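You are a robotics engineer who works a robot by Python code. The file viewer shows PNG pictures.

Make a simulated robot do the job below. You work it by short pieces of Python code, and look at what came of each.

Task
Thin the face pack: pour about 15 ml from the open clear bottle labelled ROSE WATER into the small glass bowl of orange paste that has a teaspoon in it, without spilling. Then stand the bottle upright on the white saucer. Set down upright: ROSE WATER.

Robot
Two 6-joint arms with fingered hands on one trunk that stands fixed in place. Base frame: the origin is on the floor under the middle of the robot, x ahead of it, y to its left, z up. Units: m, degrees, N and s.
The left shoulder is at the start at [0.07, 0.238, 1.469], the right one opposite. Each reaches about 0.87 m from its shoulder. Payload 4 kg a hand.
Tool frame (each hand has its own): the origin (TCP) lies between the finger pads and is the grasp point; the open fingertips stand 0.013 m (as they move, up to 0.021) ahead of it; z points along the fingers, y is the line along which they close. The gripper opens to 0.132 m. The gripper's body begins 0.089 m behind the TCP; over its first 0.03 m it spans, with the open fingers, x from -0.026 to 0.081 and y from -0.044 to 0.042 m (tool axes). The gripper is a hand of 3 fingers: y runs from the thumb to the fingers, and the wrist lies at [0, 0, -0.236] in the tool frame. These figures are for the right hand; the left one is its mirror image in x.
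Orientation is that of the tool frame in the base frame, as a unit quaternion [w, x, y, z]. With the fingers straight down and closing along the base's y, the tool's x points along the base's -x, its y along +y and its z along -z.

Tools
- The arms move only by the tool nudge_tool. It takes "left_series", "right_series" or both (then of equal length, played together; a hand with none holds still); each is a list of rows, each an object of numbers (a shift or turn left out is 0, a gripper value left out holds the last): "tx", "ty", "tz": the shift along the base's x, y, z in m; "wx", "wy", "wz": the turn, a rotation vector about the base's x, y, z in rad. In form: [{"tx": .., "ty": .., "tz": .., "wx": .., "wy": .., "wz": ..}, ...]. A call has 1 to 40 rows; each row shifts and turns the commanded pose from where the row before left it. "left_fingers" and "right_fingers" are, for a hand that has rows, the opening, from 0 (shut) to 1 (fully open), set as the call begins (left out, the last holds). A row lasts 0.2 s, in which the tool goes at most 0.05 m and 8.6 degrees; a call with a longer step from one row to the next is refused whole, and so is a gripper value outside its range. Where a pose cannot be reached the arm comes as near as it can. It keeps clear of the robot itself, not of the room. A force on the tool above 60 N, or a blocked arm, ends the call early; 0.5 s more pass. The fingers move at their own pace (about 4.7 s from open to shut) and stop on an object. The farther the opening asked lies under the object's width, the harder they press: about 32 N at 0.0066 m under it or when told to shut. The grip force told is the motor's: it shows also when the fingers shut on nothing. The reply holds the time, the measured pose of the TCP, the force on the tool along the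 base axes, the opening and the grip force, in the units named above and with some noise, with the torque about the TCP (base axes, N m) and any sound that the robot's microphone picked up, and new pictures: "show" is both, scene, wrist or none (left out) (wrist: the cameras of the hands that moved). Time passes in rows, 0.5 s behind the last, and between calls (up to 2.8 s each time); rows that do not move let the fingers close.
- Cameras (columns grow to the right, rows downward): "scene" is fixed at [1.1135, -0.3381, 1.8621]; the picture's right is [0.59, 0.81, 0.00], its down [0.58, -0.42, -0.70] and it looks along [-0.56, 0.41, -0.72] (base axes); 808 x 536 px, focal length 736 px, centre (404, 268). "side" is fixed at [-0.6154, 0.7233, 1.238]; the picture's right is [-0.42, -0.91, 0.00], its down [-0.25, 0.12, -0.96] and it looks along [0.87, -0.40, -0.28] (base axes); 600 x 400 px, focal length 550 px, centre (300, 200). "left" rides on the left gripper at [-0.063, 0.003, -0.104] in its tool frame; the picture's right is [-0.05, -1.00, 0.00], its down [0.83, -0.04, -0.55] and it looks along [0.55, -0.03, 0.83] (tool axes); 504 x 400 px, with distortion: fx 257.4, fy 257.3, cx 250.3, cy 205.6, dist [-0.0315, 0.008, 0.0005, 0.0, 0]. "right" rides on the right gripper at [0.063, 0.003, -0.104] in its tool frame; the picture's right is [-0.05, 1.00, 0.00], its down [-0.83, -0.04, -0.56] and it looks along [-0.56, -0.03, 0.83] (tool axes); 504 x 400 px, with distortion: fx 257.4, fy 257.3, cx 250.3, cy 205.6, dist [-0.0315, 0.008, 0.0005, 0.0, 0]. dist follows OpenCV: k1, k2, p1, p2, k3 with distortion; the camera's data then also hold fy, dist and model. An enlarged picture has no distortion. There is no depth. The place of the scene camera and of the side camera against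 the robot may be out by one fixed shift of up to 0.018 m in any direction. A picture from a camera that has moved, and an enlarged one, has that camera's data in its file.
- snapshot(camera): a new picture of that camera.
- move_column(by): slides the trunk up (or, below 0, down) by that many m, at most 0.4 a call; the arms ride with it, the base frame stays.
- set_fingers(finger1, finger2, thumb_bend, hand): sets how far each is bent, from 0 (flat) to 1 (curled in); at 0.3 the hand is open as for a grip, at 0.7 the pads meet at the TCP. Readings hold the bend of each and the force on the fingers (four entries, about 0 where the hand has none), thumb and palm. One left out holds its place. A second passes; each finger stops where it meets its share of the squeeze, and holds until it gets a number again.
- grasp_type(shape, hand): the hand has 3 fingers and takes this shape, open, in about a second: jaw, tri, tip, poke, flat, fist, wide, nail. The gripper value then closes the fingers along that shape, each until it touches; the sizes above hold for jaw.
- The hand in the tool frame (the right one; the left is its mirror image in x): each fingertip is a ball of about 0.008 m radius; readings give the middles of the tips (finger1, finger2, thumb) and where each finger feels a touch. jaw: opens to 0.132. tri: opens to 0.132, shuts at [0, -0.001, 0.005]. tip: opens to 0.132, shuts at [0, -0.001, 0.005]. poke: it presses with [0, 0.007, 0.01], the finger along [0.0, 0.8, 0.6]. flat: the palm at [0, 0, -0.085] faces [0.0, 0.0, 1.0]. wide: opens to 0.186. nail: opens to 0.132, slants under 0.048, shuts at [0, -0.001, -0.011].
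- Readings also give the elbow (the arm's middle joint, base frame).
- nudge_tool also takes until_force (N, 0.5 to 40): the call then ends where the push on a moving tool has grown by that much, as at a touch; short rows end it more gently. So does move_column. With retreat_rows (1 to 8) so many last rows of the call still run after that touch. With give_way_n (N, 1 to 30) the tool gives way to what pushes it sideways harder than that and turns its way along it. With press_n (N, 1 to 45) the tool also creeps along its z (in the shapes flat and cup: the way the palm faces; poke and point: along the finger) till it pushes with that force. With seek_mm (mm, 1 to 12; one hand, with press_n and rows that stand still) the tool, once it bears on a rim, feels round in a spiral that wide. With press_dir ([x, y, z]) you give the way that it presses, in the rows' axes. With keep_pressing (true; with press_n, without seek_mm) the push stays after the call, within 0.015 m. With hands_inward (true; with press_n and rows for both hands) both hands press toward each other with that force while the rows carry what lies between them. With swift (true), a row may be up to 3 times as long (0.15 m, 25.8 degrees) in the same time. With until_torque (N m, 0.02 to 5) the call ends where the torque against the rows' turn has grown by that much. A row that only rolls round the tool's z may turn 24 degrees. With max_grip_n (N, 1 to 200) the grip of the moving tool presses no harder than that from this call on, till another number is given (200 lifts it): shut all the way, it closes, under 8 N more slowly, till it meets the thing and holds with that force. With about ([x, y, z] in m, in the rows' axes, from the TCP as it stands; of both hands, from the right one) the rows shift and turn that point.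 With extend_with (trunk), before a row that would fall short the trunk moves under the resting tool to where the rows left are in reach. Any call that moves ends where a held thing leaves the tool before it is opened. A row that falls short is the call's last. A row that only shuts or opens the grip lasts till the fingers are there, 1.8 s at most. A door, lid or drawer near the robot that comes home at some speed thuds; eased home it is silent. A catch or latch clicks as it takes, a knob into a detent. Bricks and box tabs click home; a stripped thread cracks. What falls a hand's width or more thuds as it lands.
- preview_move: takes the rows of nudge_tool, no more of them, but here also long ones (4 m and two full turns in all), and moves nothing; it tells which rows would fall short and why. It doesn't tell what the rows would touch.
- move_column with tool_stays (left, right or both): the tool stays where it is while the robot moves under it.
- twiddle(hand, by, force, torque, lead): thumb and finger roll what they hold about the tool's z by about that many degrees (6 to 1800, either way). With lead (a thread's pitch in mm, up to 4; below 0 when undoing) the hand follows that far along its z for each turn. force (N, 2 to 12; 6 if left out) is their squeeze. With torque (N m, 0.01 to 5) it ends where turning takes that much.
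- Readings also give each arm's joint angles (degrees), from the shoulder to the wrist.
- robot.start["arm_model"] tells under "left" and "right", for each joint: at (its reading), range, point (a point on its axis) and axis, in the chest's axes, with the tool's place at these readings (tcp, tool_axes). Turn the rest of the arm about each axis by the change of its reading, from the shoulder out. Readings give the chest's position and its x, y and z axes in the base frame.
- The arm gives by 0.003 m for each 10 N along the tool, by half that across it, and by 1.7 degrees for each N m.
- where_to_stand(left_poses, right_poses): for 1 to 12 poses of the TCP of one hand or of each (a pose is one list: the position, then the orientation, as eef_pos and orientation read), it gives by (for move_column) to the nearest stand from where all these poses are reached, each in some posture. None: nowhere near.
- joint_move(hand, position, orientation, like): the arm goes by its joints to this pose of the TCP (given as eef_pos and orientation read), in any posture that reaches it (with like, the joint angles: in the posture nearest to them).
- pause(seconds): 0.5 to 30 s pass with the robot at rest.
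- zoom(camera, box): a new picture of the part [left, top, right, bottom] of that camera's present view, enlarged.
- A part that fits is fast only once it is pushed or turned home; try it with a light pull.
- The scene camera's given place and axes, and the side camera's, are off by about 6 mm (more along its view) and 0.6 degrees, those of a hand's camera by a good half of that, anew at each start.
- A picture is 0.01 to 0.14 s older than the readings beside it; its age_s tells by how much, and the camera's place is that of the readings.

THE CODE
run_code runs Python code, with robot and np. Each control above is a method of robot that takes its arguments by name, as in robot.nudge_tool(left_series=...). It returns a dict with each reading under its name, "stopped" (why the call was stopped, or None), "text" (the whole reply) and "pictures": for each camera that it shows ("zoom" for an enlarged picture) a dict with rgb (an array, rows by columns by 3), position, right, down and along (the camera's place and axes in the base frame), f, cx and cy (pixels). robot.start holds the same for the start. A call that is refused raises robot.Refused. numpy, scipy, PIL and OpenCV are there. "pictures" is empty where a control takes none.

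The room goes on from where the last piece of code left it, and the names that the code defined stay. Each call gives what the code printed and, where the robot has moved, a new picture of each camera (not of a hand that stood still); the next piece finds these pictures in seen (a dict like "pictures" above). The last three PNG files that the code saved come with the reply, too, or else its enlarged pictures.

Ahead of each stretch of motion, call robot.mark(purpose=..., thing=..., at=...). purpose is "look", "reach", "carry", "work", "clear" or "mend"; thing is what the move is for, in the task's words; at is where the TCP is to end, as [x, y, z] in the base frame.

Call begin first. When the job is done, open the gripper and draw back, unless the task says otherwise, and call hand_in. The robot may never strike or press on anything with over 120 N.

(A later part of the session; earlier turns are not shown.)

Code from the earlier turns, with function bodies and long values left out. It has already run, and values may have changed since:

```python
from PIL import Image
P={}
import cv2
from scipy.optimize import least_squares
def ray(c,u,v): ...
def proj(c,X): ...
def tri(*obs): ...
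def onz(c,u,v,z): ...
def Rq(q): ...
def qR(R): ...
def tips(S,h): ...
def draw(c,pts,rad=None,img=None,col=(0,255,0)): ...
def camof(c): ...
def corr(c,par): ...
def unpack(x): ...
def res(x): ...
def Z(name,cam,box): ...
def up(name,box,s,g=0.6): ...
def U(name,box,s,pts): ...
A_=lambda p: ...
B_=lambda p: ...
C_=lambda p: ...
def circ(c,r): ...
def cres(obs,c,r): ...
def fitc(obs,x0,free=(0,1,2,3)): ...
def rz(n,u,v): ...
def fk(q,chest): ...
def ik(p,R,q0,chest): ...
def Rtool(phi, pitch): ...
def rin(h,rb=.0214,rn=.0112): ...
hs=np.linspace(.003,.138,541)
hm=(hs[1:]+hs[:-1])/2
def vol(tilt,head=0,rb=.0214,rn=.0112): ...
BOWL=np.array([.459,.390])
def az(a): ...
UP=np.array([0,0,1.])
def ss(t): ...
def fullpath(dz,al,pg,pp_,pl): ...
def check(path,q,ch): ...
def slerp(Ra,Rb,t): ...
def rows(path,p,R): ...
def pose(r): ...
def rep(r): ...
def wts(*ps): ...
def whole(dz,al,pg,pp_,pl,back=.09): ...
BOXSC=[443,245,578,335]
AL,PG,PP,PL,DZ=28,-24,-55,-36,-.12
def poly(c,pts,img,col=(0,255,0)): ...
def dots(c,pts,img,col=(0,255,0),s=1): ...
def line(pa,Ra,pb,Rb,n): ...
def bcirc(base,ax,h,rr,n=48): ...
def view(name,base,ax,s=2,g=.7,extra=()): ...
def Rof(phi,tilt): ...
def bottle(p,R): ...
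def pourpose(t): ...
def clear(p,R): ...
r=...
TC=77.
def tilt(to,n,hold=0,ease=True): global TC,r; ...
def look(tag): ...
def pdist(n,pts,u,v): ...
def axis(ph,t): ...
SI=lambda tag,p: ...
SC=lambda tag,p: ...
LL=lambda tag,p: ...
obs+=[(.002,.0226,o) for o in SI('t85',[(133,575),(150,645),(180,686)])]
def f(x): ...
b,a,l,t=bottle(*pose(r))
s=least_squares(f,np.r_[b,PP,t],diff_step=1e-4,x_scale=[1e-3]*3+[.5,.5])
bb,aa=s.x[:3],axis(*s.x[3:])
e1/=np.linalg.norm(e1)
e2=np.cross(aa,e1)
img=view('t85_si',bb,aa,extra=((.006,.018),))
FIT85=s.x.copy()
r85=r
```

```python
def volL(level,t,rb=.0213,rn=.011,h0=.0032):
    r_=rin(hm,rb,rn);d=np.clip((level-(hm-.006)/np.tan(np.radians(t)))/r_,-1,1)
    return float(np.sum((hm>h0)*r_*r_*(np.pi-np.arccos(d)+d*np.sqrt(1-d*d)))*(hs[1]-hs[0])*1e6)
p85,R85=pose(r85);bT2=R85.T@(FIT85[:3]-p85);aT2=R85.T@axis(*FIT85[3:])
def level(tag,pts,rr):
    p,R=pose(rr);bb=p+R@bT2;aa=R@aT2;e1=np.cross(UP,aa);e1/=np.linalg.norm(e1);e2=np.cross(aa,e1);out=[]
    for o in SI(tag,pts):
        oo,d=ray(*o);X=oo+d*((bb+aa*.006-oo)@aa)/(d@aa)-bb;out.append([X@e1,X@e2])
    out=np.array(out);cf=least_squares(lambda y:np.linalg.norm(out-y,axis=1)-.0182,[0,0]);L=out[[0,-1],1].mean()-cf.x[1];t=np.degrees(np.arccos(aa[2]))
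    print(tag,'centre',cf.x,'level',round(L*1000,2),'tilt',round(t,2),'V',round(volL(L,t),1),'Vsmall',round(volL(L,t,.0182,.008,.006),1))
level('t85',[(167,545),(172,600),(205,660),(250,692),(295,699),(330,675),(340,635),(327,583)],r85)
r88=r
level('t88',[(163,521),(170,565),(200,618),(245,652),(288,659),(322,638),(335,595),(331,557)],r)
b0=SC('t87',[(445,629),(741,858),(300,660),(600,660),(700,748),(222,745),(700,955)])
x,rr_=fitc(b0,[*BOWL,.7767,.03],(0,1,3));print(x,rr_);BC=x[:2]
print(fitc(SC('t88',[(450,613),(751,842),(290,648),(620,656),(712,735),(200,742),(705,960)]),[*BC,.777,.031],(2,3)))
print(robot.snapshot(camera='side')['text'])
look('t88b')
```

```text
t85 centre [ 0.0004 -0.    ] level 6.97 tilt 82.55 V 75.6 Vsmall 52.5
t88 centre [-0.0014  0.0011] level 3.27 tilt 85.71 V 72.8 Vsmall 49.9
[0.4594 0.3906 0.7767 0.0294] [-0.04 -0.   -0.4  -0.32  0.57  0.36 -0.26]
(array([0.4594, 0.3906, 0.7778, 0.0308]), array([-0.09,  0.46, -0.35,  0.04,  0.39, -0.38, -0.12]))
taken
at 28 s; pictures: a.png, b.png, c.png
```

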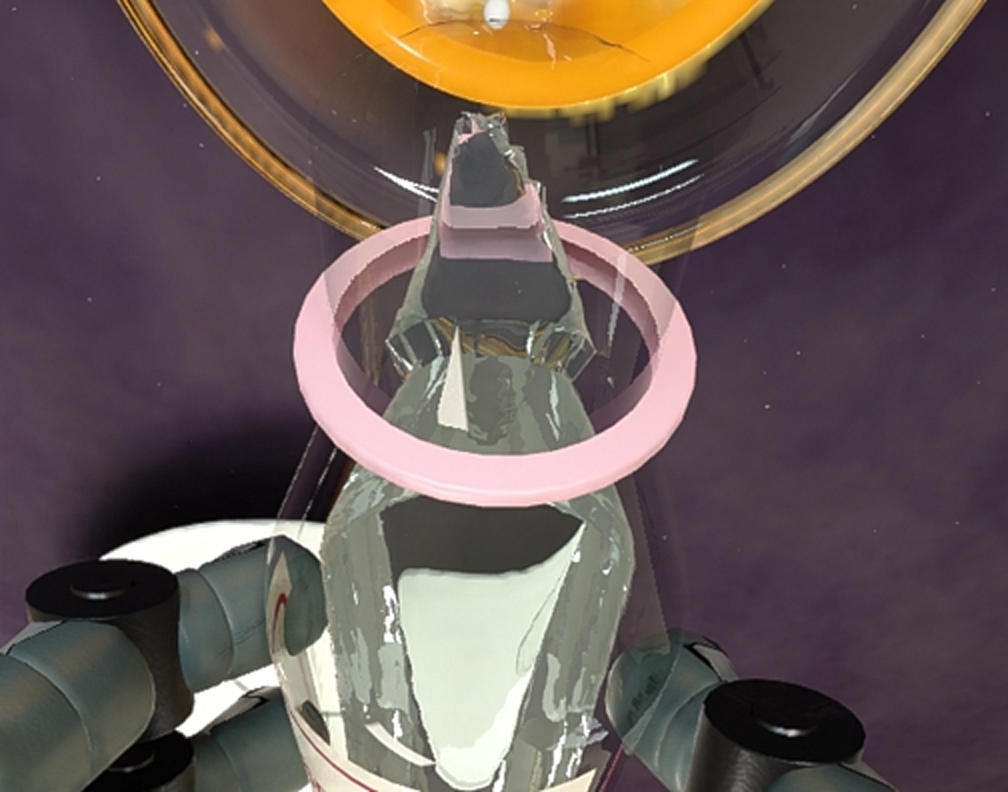

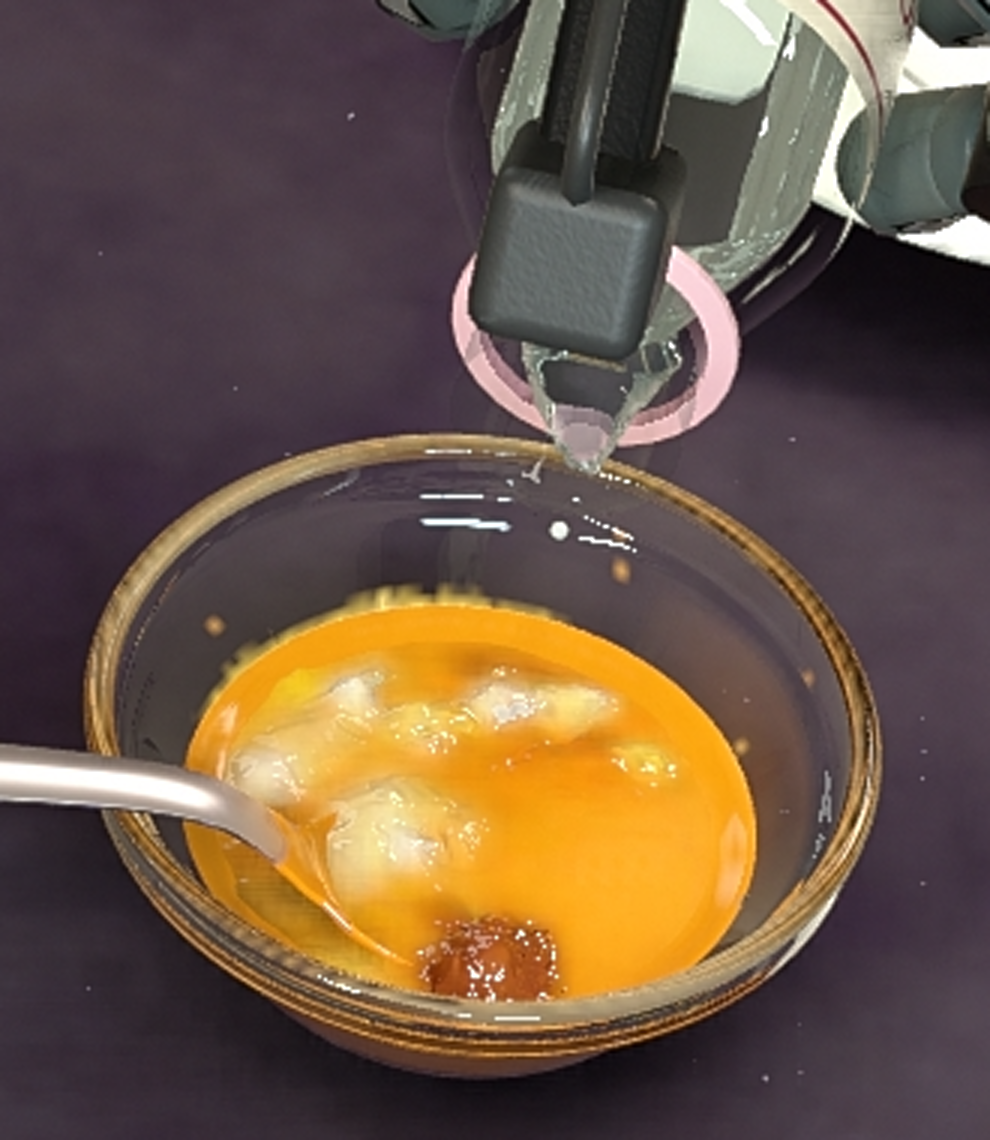

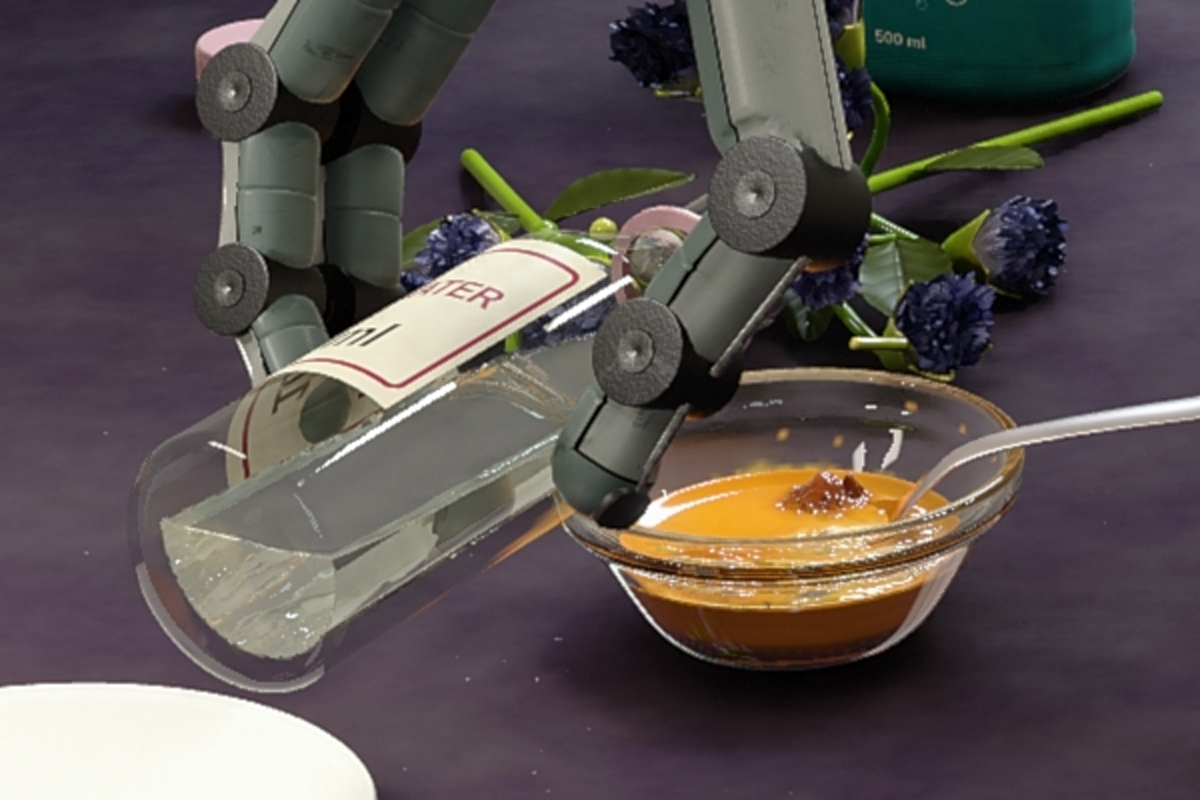

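```python
from scipy.ndimage import map_coordinates,gaussian_filter
def edge(name,angs,z=.779):
    im=P[name]['rgb'].astype(float);m=(im[...,0]-im[...,2])/(im[...,0]+im[...,2]+30);out=[]
    for a in angs:
        rs=np.linspace(.026,.040,141);pp=proj(name,np.r_[BC,z]+rs[:,None]*az(a))
        v=map_coordinates(m,[pp[:,1],pp[:,0]],order=1);g=np.gradient(gaussian_filter(v,2));i=np.argmin(g[:-25]);out.append((name,*pp[i]))
    return out
def bowl_level(tag,z=.779):
    o=edge(tag+'_sc',list(range(5,80,5))+list(range(160,200,8)),z)
    x,e=fitc(o,[*BC,z,.031],(2,3));o=[a for a,b in zip(o,e) if abs(b)<max(.4,np.sort(np.abs(e))[-5])];x,e=fitc(o,x,(2,3))
    print(tag,'z',round(x[2]*1000,2),'r',round(x[3]*1000,2),'rms',np.std(e).round(2));return x
look('t88c')
for tg in('t87','t88','t88b','t88c'): bowl_level(tg)
Image.fromarray(np.vstack([np.hstack([up(tg+'_si',[280,200,520,345],3,1),up(tg+'_si',[55,215,200,360],3,.8)]) for tg in('t87','t88','t88b','t88c')])).save('c.png')
```

```text
t87 z 777.01 r 29.66 rms 0.26
t88 z 778.11 r 30.73 rms 0.1
t88b z 778.9 r 31.18 rms 0.09
t88c z 778.92 r 31.17 rms 0.1
at 28 s; pictures: a.png, b.png, c.png
```

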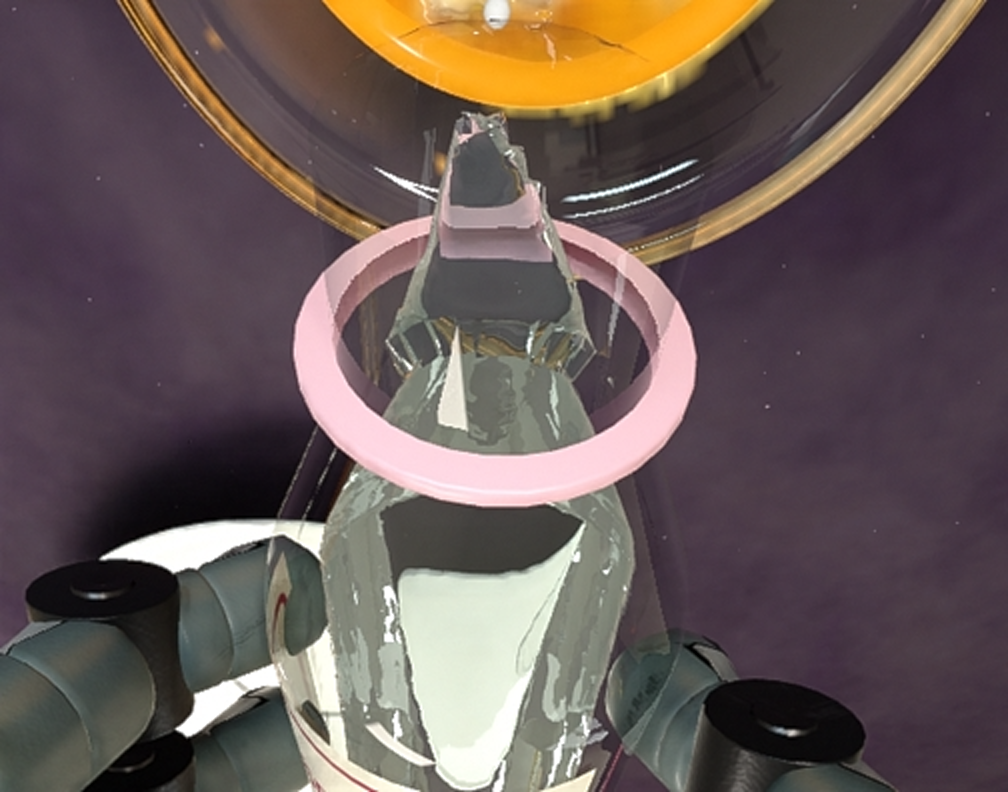

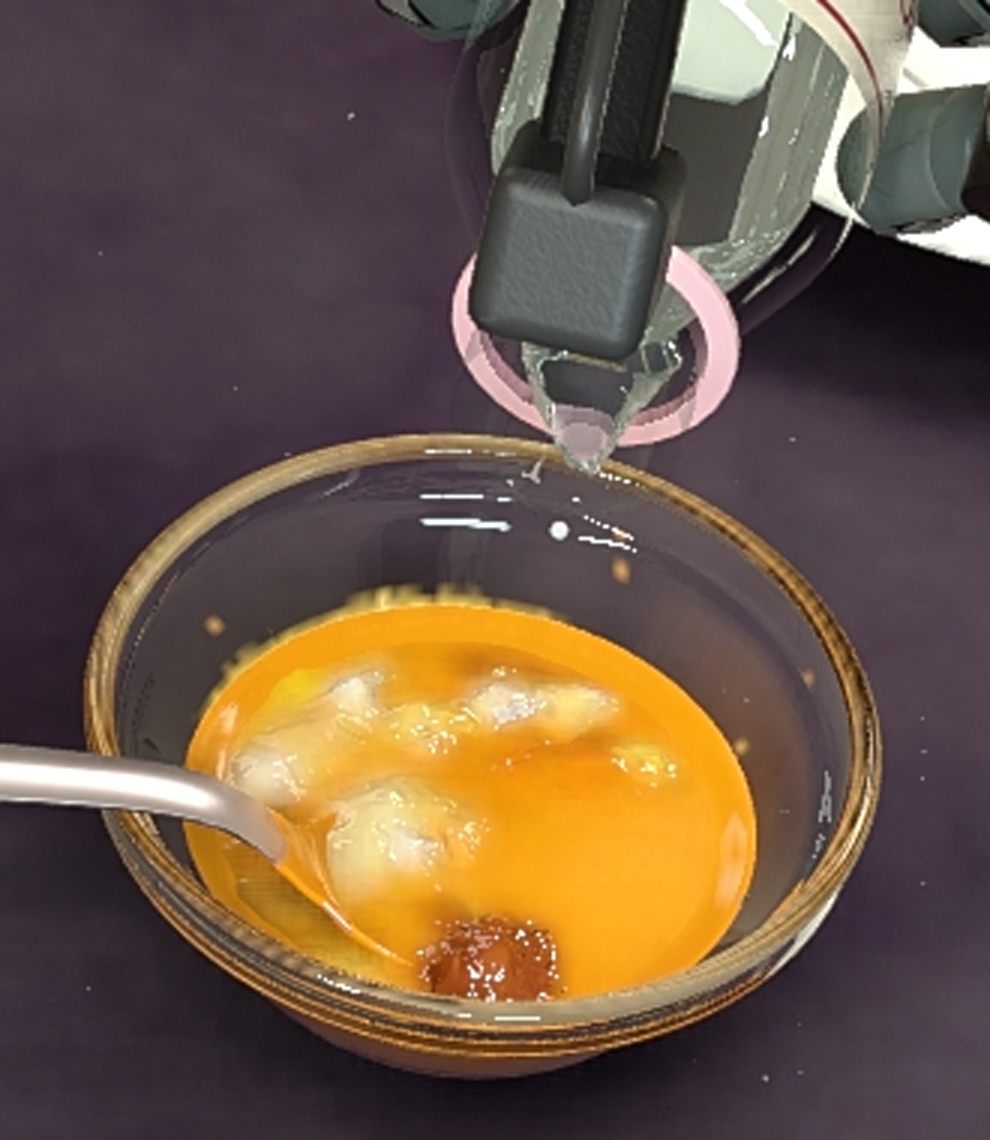

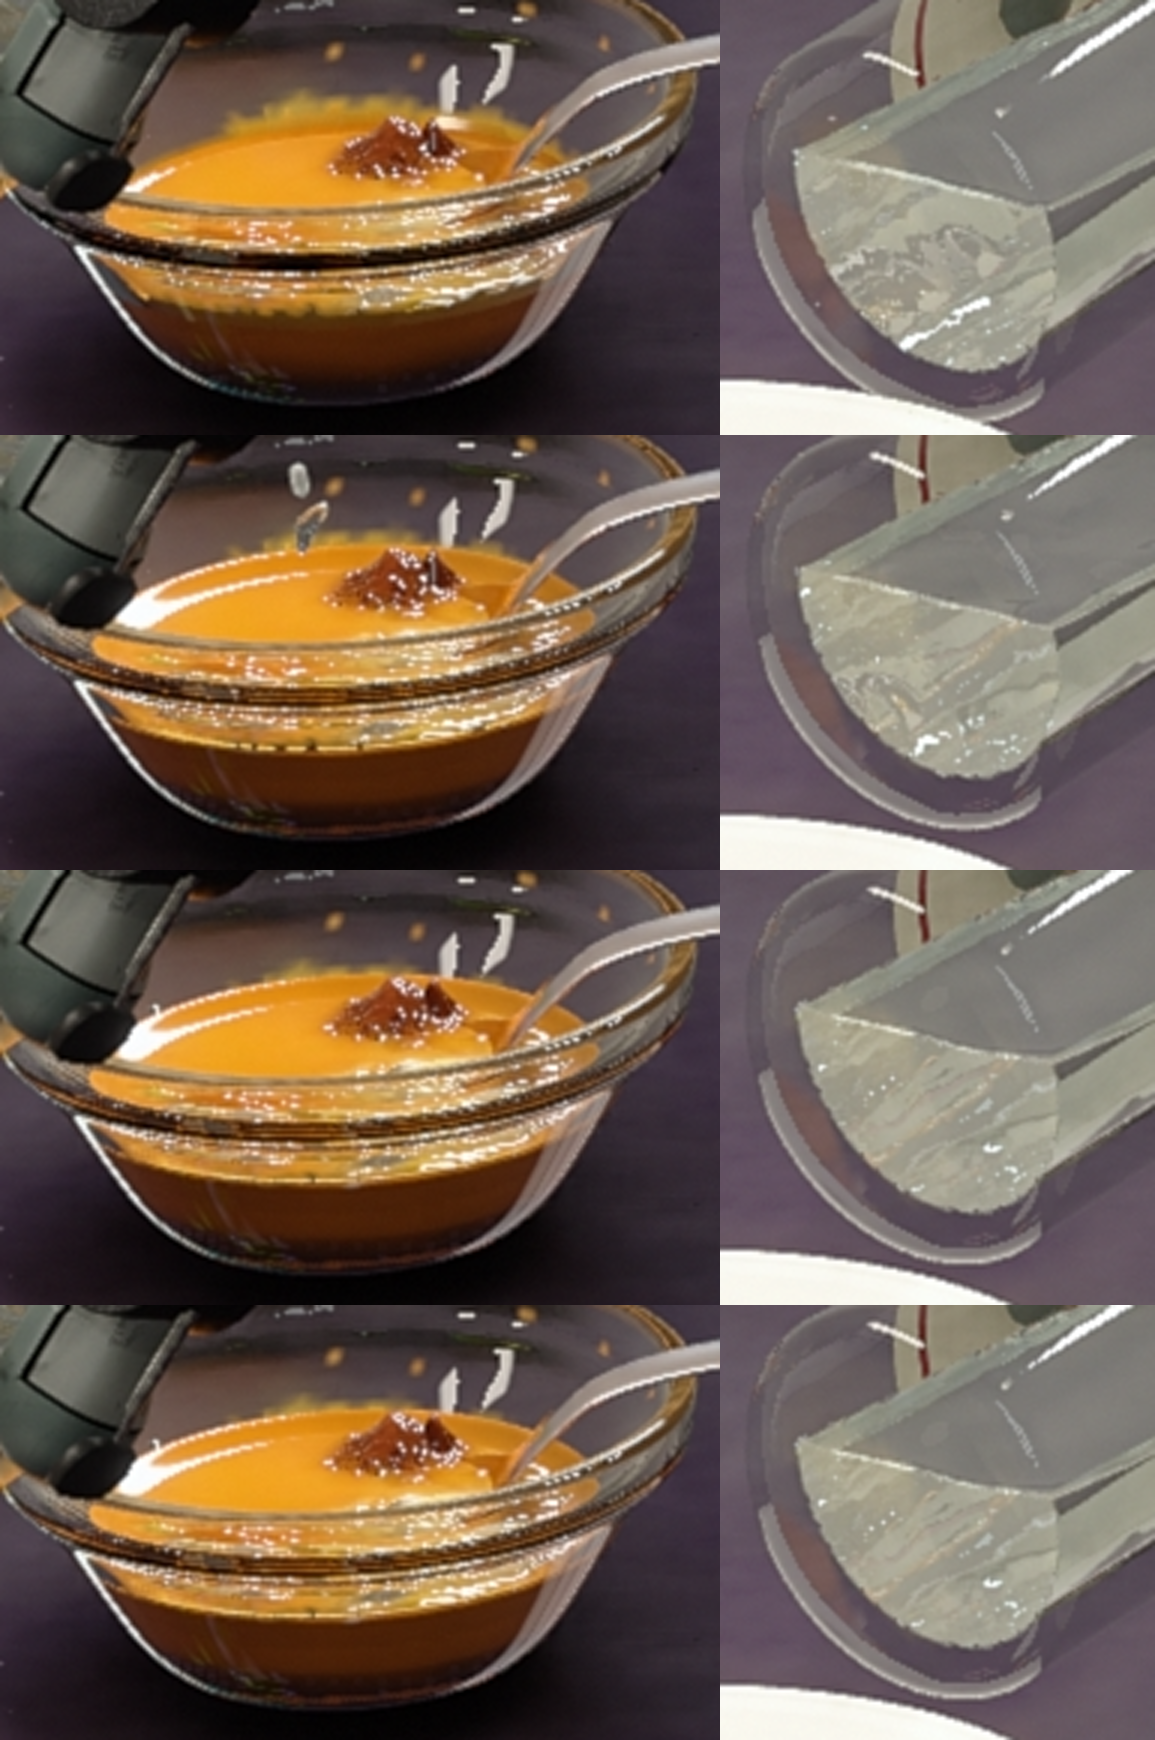

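```python
Z0=.77785
def ml(z): 
    r0=3.06;h=(z-Z0)*100;r1=r0+.57*h;return np.pi*h/3*(r0*r0+r0*r1+r1*r1)
zc=.7795;log=[(28.0,ml(.7789))];print(log)
tilt(89.9,5);k=0;extra=0
while True:
    k+=1;tg='p%d'%k;Z(tg+'_sc','scene',BOXSC);x=bowl_level(tg,zc);zc=x[2];V=ml(zc);t=r['time_s']
    rate=(V-log[-1][1])/(t-log[-1][0]);log.append((t,V));print('  t',t,'V',round(V,1),'rate',round(rate,2))
    odd=abs(x[3]-(.0306+.57*(zc-Z0)))>.0008
    if V+max(rate,0)*.7>=14.8 or odd or k>=12: break
    if rate<1.1 and V<12.5 and k>1 and extra<3: tilt(TC+.45,3);extra+=1
    else: r=robot.pause(seconds=.5 if V>10 else 1.0)
tilt(83,4,ease=False);look('back');x=bowl_level('back',zc);print(ml(x[2]))
```

```text
[(28.0, 3.14955086003404)]
t 28.7 None cmd 89.9 tilt 89.38 lip [0.457  0.3972 0.8182] F [0.2, -0.1, -1.7] None []
p1 z 780.3 r 31.66 rms 0.42
  t 28.7 V 7.5 rate 6.25
p2 z 781.84 r 32.93 rms 0.25
  t 30.4 V 12.6 rate 3.01
p3 z 782.85 r 33.08 rms 0.24
  t 31.6 V 16.1 rate 2.9
t 33.3 None cmd 83 tilt 82.77 lip [0.4577 0.3977 0.8186] F [0.4, 0.3, -2.2] None []
back z 782.88 r 33.13 rms 0.23
16.226890625081293
at 34 s; pictures: scene, left, side, a.png, b.png, c.png
```

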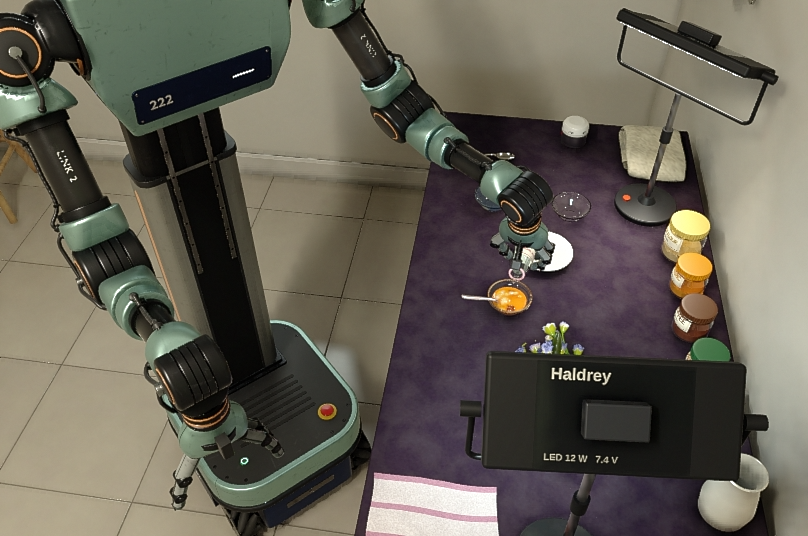

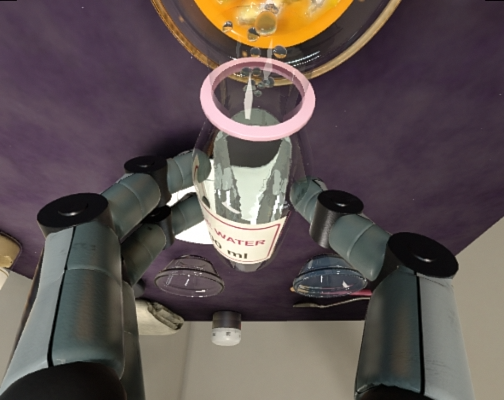

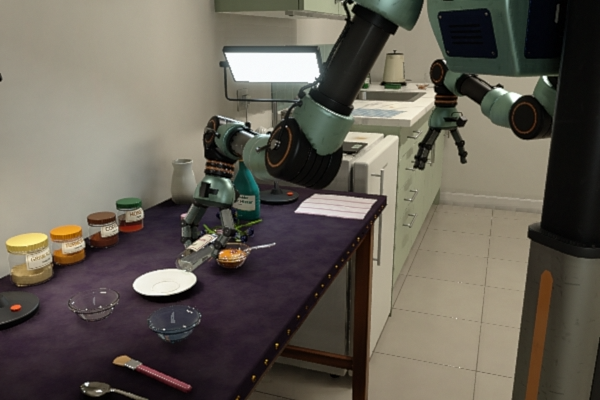

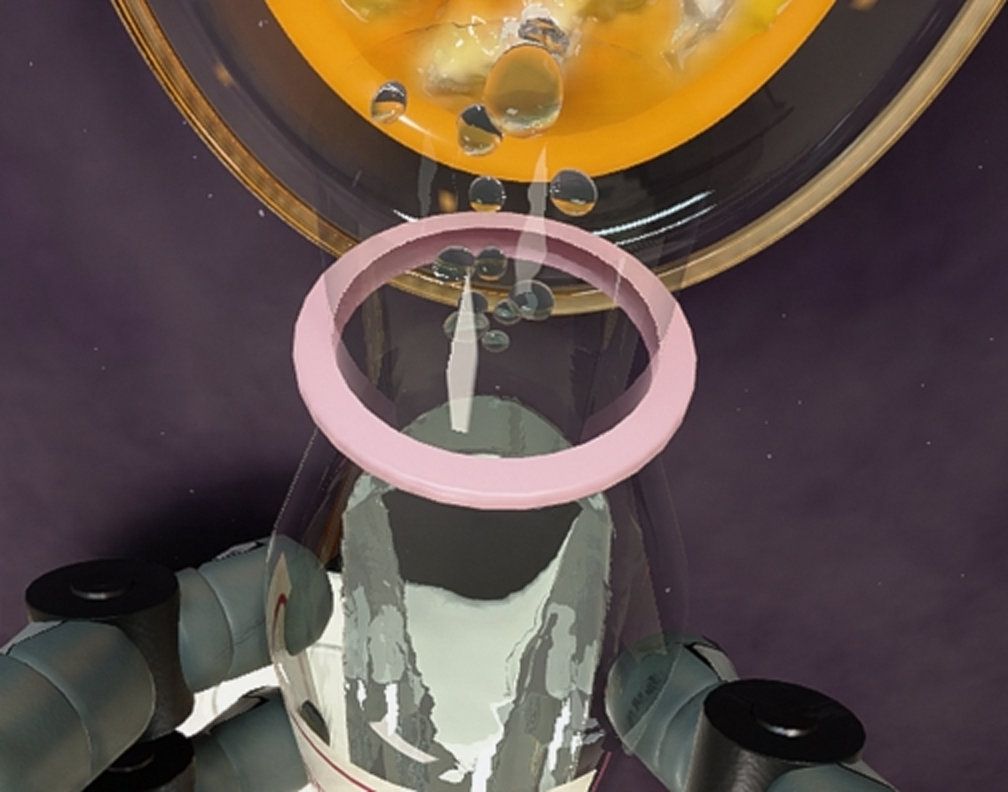

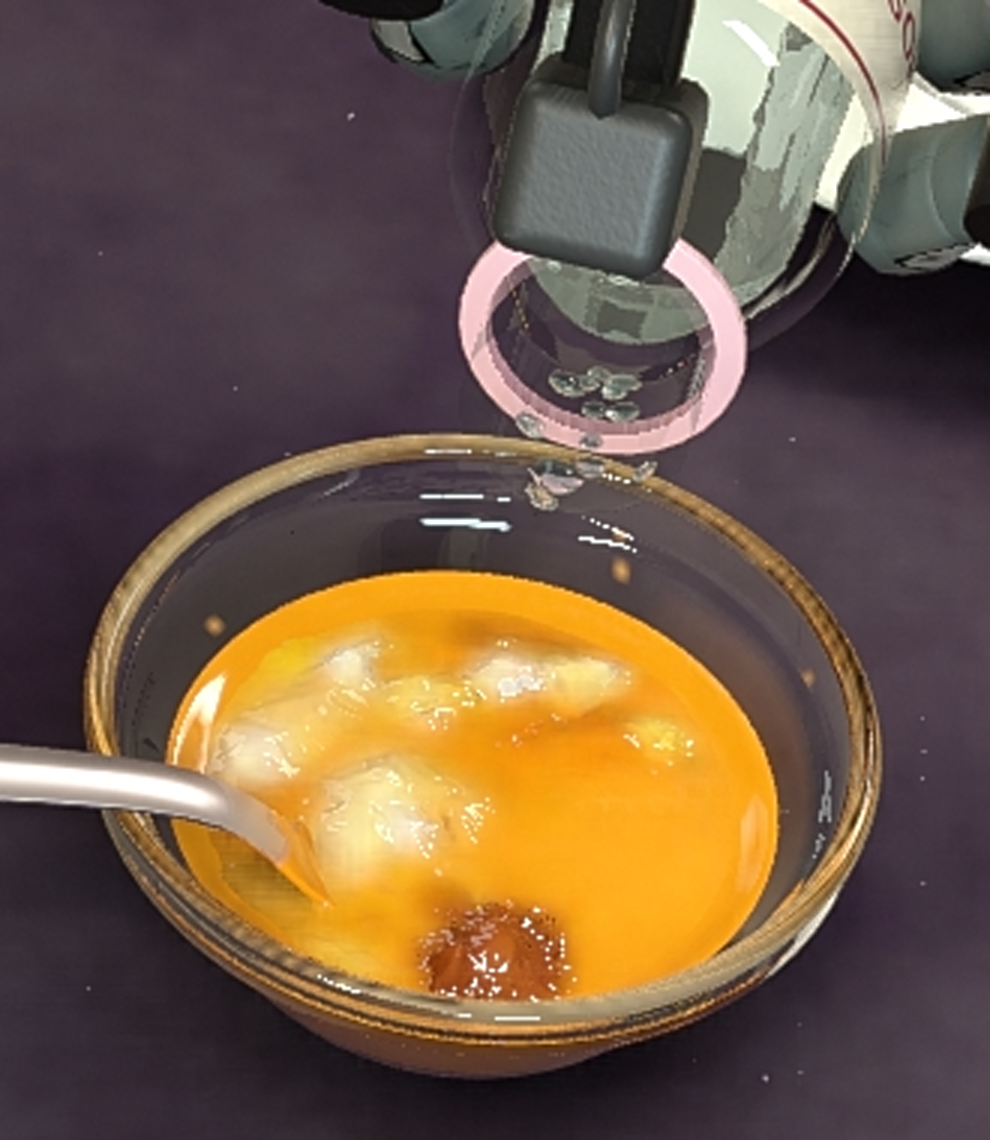

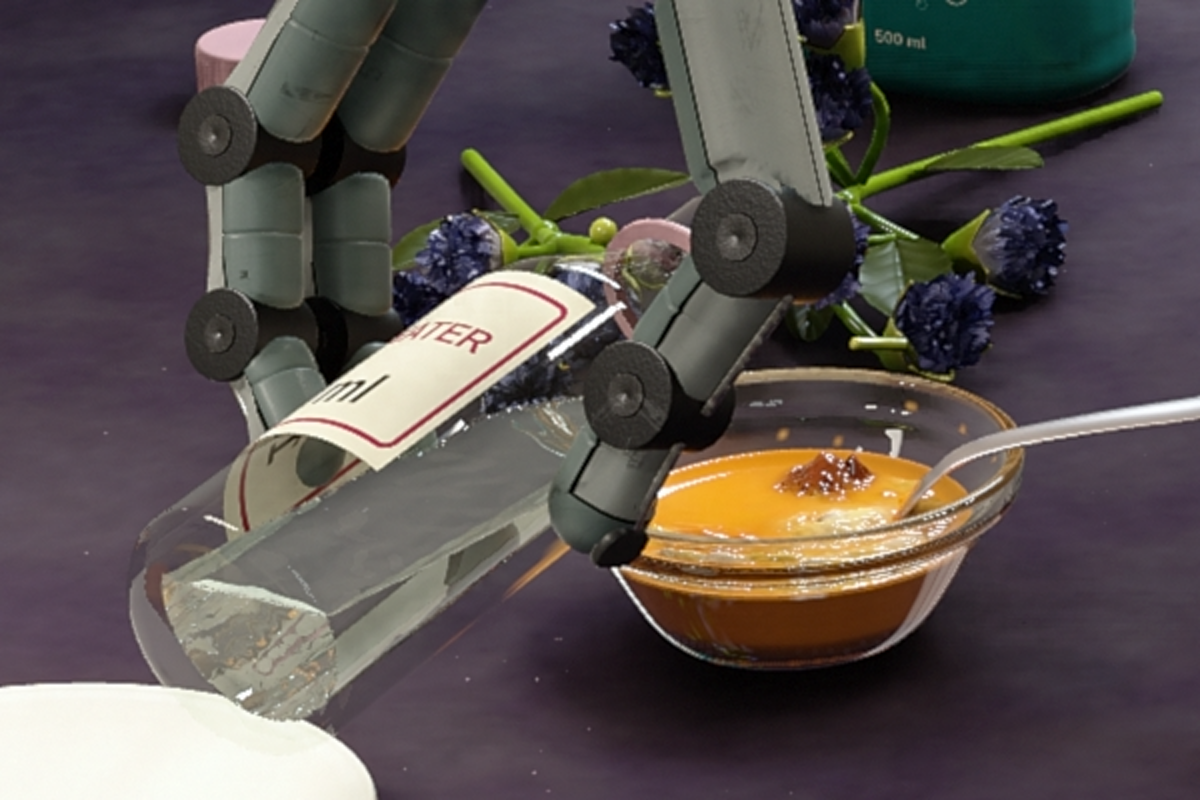

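```python
rback=r
level('back',[(162,576),(170,622),(198,672),(240,708),(285,719),(322,698),(336,655),(326,612)],r)
def edge2(name,angs,z,lo=.027,hi=.038):
    im=P[name]['rgb'].astype(float);m=(im[...,0]-im[...,2]);out=[]
    for a in angs:
        rs=np.linspace(lo,hi,161);pp=proj(name,np.r_[BC,z]+rs[:,None]*az(a))
        v=map_coordinates(m,[pp[:,1],pp[:,0]],order=1);g=np.gradient(gaussian_filter(v,3));i=np.argmin(g);out.append((name,*pp[i]))
    return out
for tg,z in(('t88',.778),('t88b',.779),('back',.782)):
    o=edge2(tg+'_sc',list(range(5,110,5))+list(range(160,200,8)),z)+edge2(tg+'_si',list(range(25,65,4))+list(range(-60,-35,4))+[-85,-90,-95],z)
    x,e=fitc(o,[*BC,z,.031]);o=[a for a,b in zip(o,e) if abs(b)<.35];x,e=fitc(o,x);x2,e2=fitc(o,[.4591,.3903,z,.031],(2,3));print(tg,x*1000,np.std(e).round(2),len(o),x2*1000,np.std(e2).round(2))
Image.fromarray(np.vstack([up(tg+'_si',[55,165,305,375],4,.8) for tg in('t82','back')])).save('a.png')
Image.fromarray(np.hstack([up(tg+'_sc',[260,150,545,430],2,1) for tg in('p1','p2','p3')])).save('b.png')
```

```text
back centre [-0.001   0.0028] level 5.25 tilt 80.67 V 60.3 Vsmall 40.6
t88 [458.827  390.4984 777.6832  30.6676] 0.11 26 [459.1    390.3    777.806   30.5953] 0.16
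t88b [458.6583 390.4868 778.2784  31.2908] 0.07 30 [459.1    390.3    778.462   31.1625] 0.24
back [458.047  390.0338 780.3993  33.8985] 0.19 16 [459.1    390.3    781.0145  33.0976] 0.5
at 34 s; pictures: a.png, b.png
```

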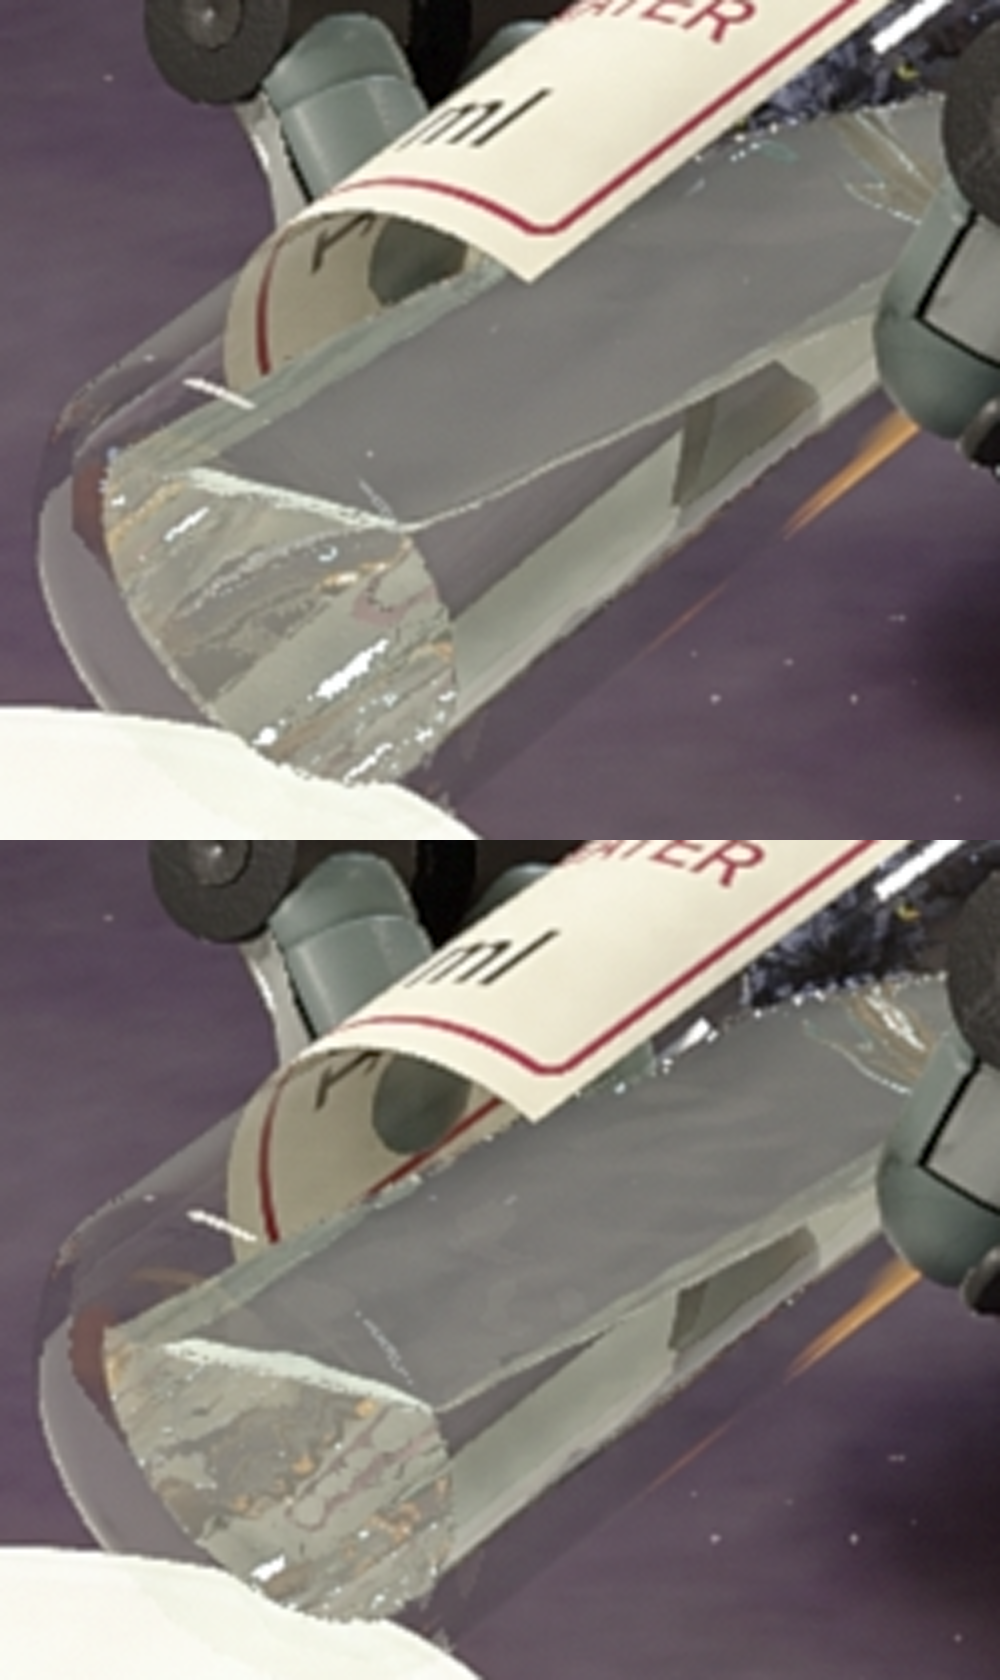

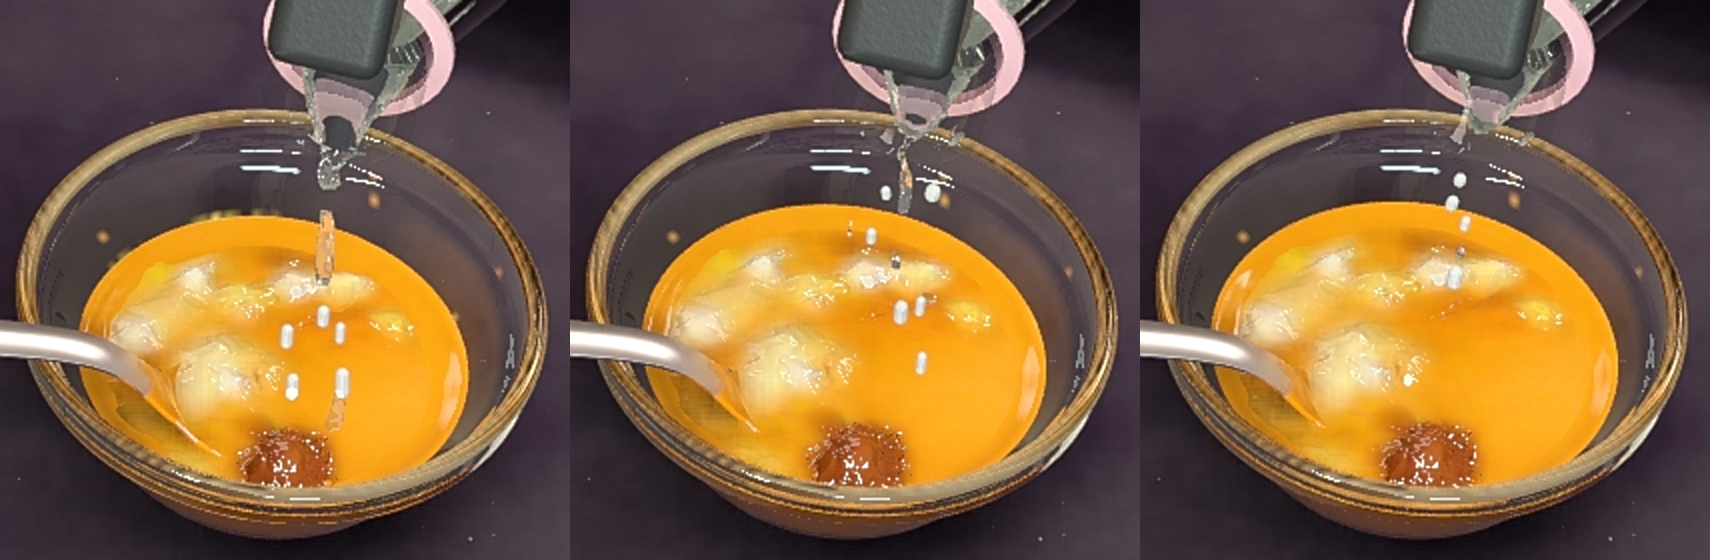

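```python
def vedge(name,u,v0,v1):
    im=P[name]['rgb'].astype(float);m=(im[:,u-1:u+2,0]+im[:,u-1:u+2,1]-1.0*im[:,u-1:u+2,2]).mean(1);vs=np.arange(v0,v1,.1)
    g=np.gradient(map_coordinates(gaussian_filter(m,.6),[vs],order=3));return (name,u,vs[np.argmin(g)])
ims=[]
for tg,z,v0,v1 in(('t88',.778,301,310),('t88b',.779,299,308),('back',.782,294,303)):
    near=[vedge(tg+'_si',u,v0,v1) for u in range(362,425,5)]
    o=edge2(tg+'_si',list(range(25,65,4))+list(range(-60,-35,4))+[-85,-90,-95],z)+near
    x,e=fitc(o,[*BC,z,.031],(2,3));o=[a for a,b in zip(o,e) if abs(b)<.5];x,e=fitc(o,x,(2,3));print(tg,'side',x*1000,np.std(e).round(2),len(o))
    img=up(tg+'_si',[0,0,600,400],4,1);dots(tg+'_si',circ(x[:3],x[3])[::20],img,s=4);ims.append(img[820:1380,1150:2080])
    o=edge2(tg+'_sc',list(range(5,200,5)),z);x,e=fitc(o,[*BC,z,.031],(2,3));o=[a for a,b in zip(o,e) if abs(b)<.5];x,e=fitc(o,x,(2,3));print(tg,'scene',x*1000,np.std(e).round(2),len(o))
Image.fromarray(np.vstack(ims)).save('a.png')
g=np.mgrid[-.024:.024:.0004,-.024:.024:.0004].reshape(2,-1).T;g=g[np.linalg.norm(g,axis=1)<.024]
pp=proj('t87_sc',np.c_[g+BC,np.full(len(g),.7767)]);g=g[(pp[:,1]<378)&~((pp[:,0]<352)&(pp[:,1]>322))]
def samp(tg,dz,s_):
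    im=P[tg+'_sc']['rgb'].astype(float);pp=proj(tg+'_sc',np.c_[g*s_+BC,np.full(len(g),.7767+dz)]);out=[]
    for c_ in(1,2):
        v=map_coordinates(gaussian_filter(im[...,c_],1.2),[pp[:,1],pp[:,0]],order=1);out.append((v-v.mean())/v.std())
    return np.concatenate(out)
ref=samp('t87',0,1)
for tg,x0 in(('t88',[.2,1.02]),('t88b',[1,1.04]),('back',[4,1.1])):
    s_=least_squares(lambda y:samp(tg,y[0]/1000,y[1])-ref,x0,diff_step=1e-3,x_scale=[1,.03],loss='soft_l1',f_scale=.4);print(tg,s_.x,np.std(s_.fun))
```

```text
t88 side [459.352  390.563  776.1633  32.3531] 0.22 16
t88 scene [459.352  390.563  778.2889  30.3149] 0.21 36
t88b side [459.352  390.563  777.0265  33.4709] 0.2 20
t88b scene [459.352  390.563  779.125   30.7867] 0.19 35
back side [459.352  390.563  779.5639  33.7538] 0.15 12
back scene [459.352  390.563  782.3483  32.826 ] 0.22 35
t88 [0.2422 1.0071] 0.2401050055439932
t88b [1.0505 1.0251] 0.12402785321952374
back [4.2138 1.0927] 0.1916794637141649
at 34 s; pictures: a.png
```

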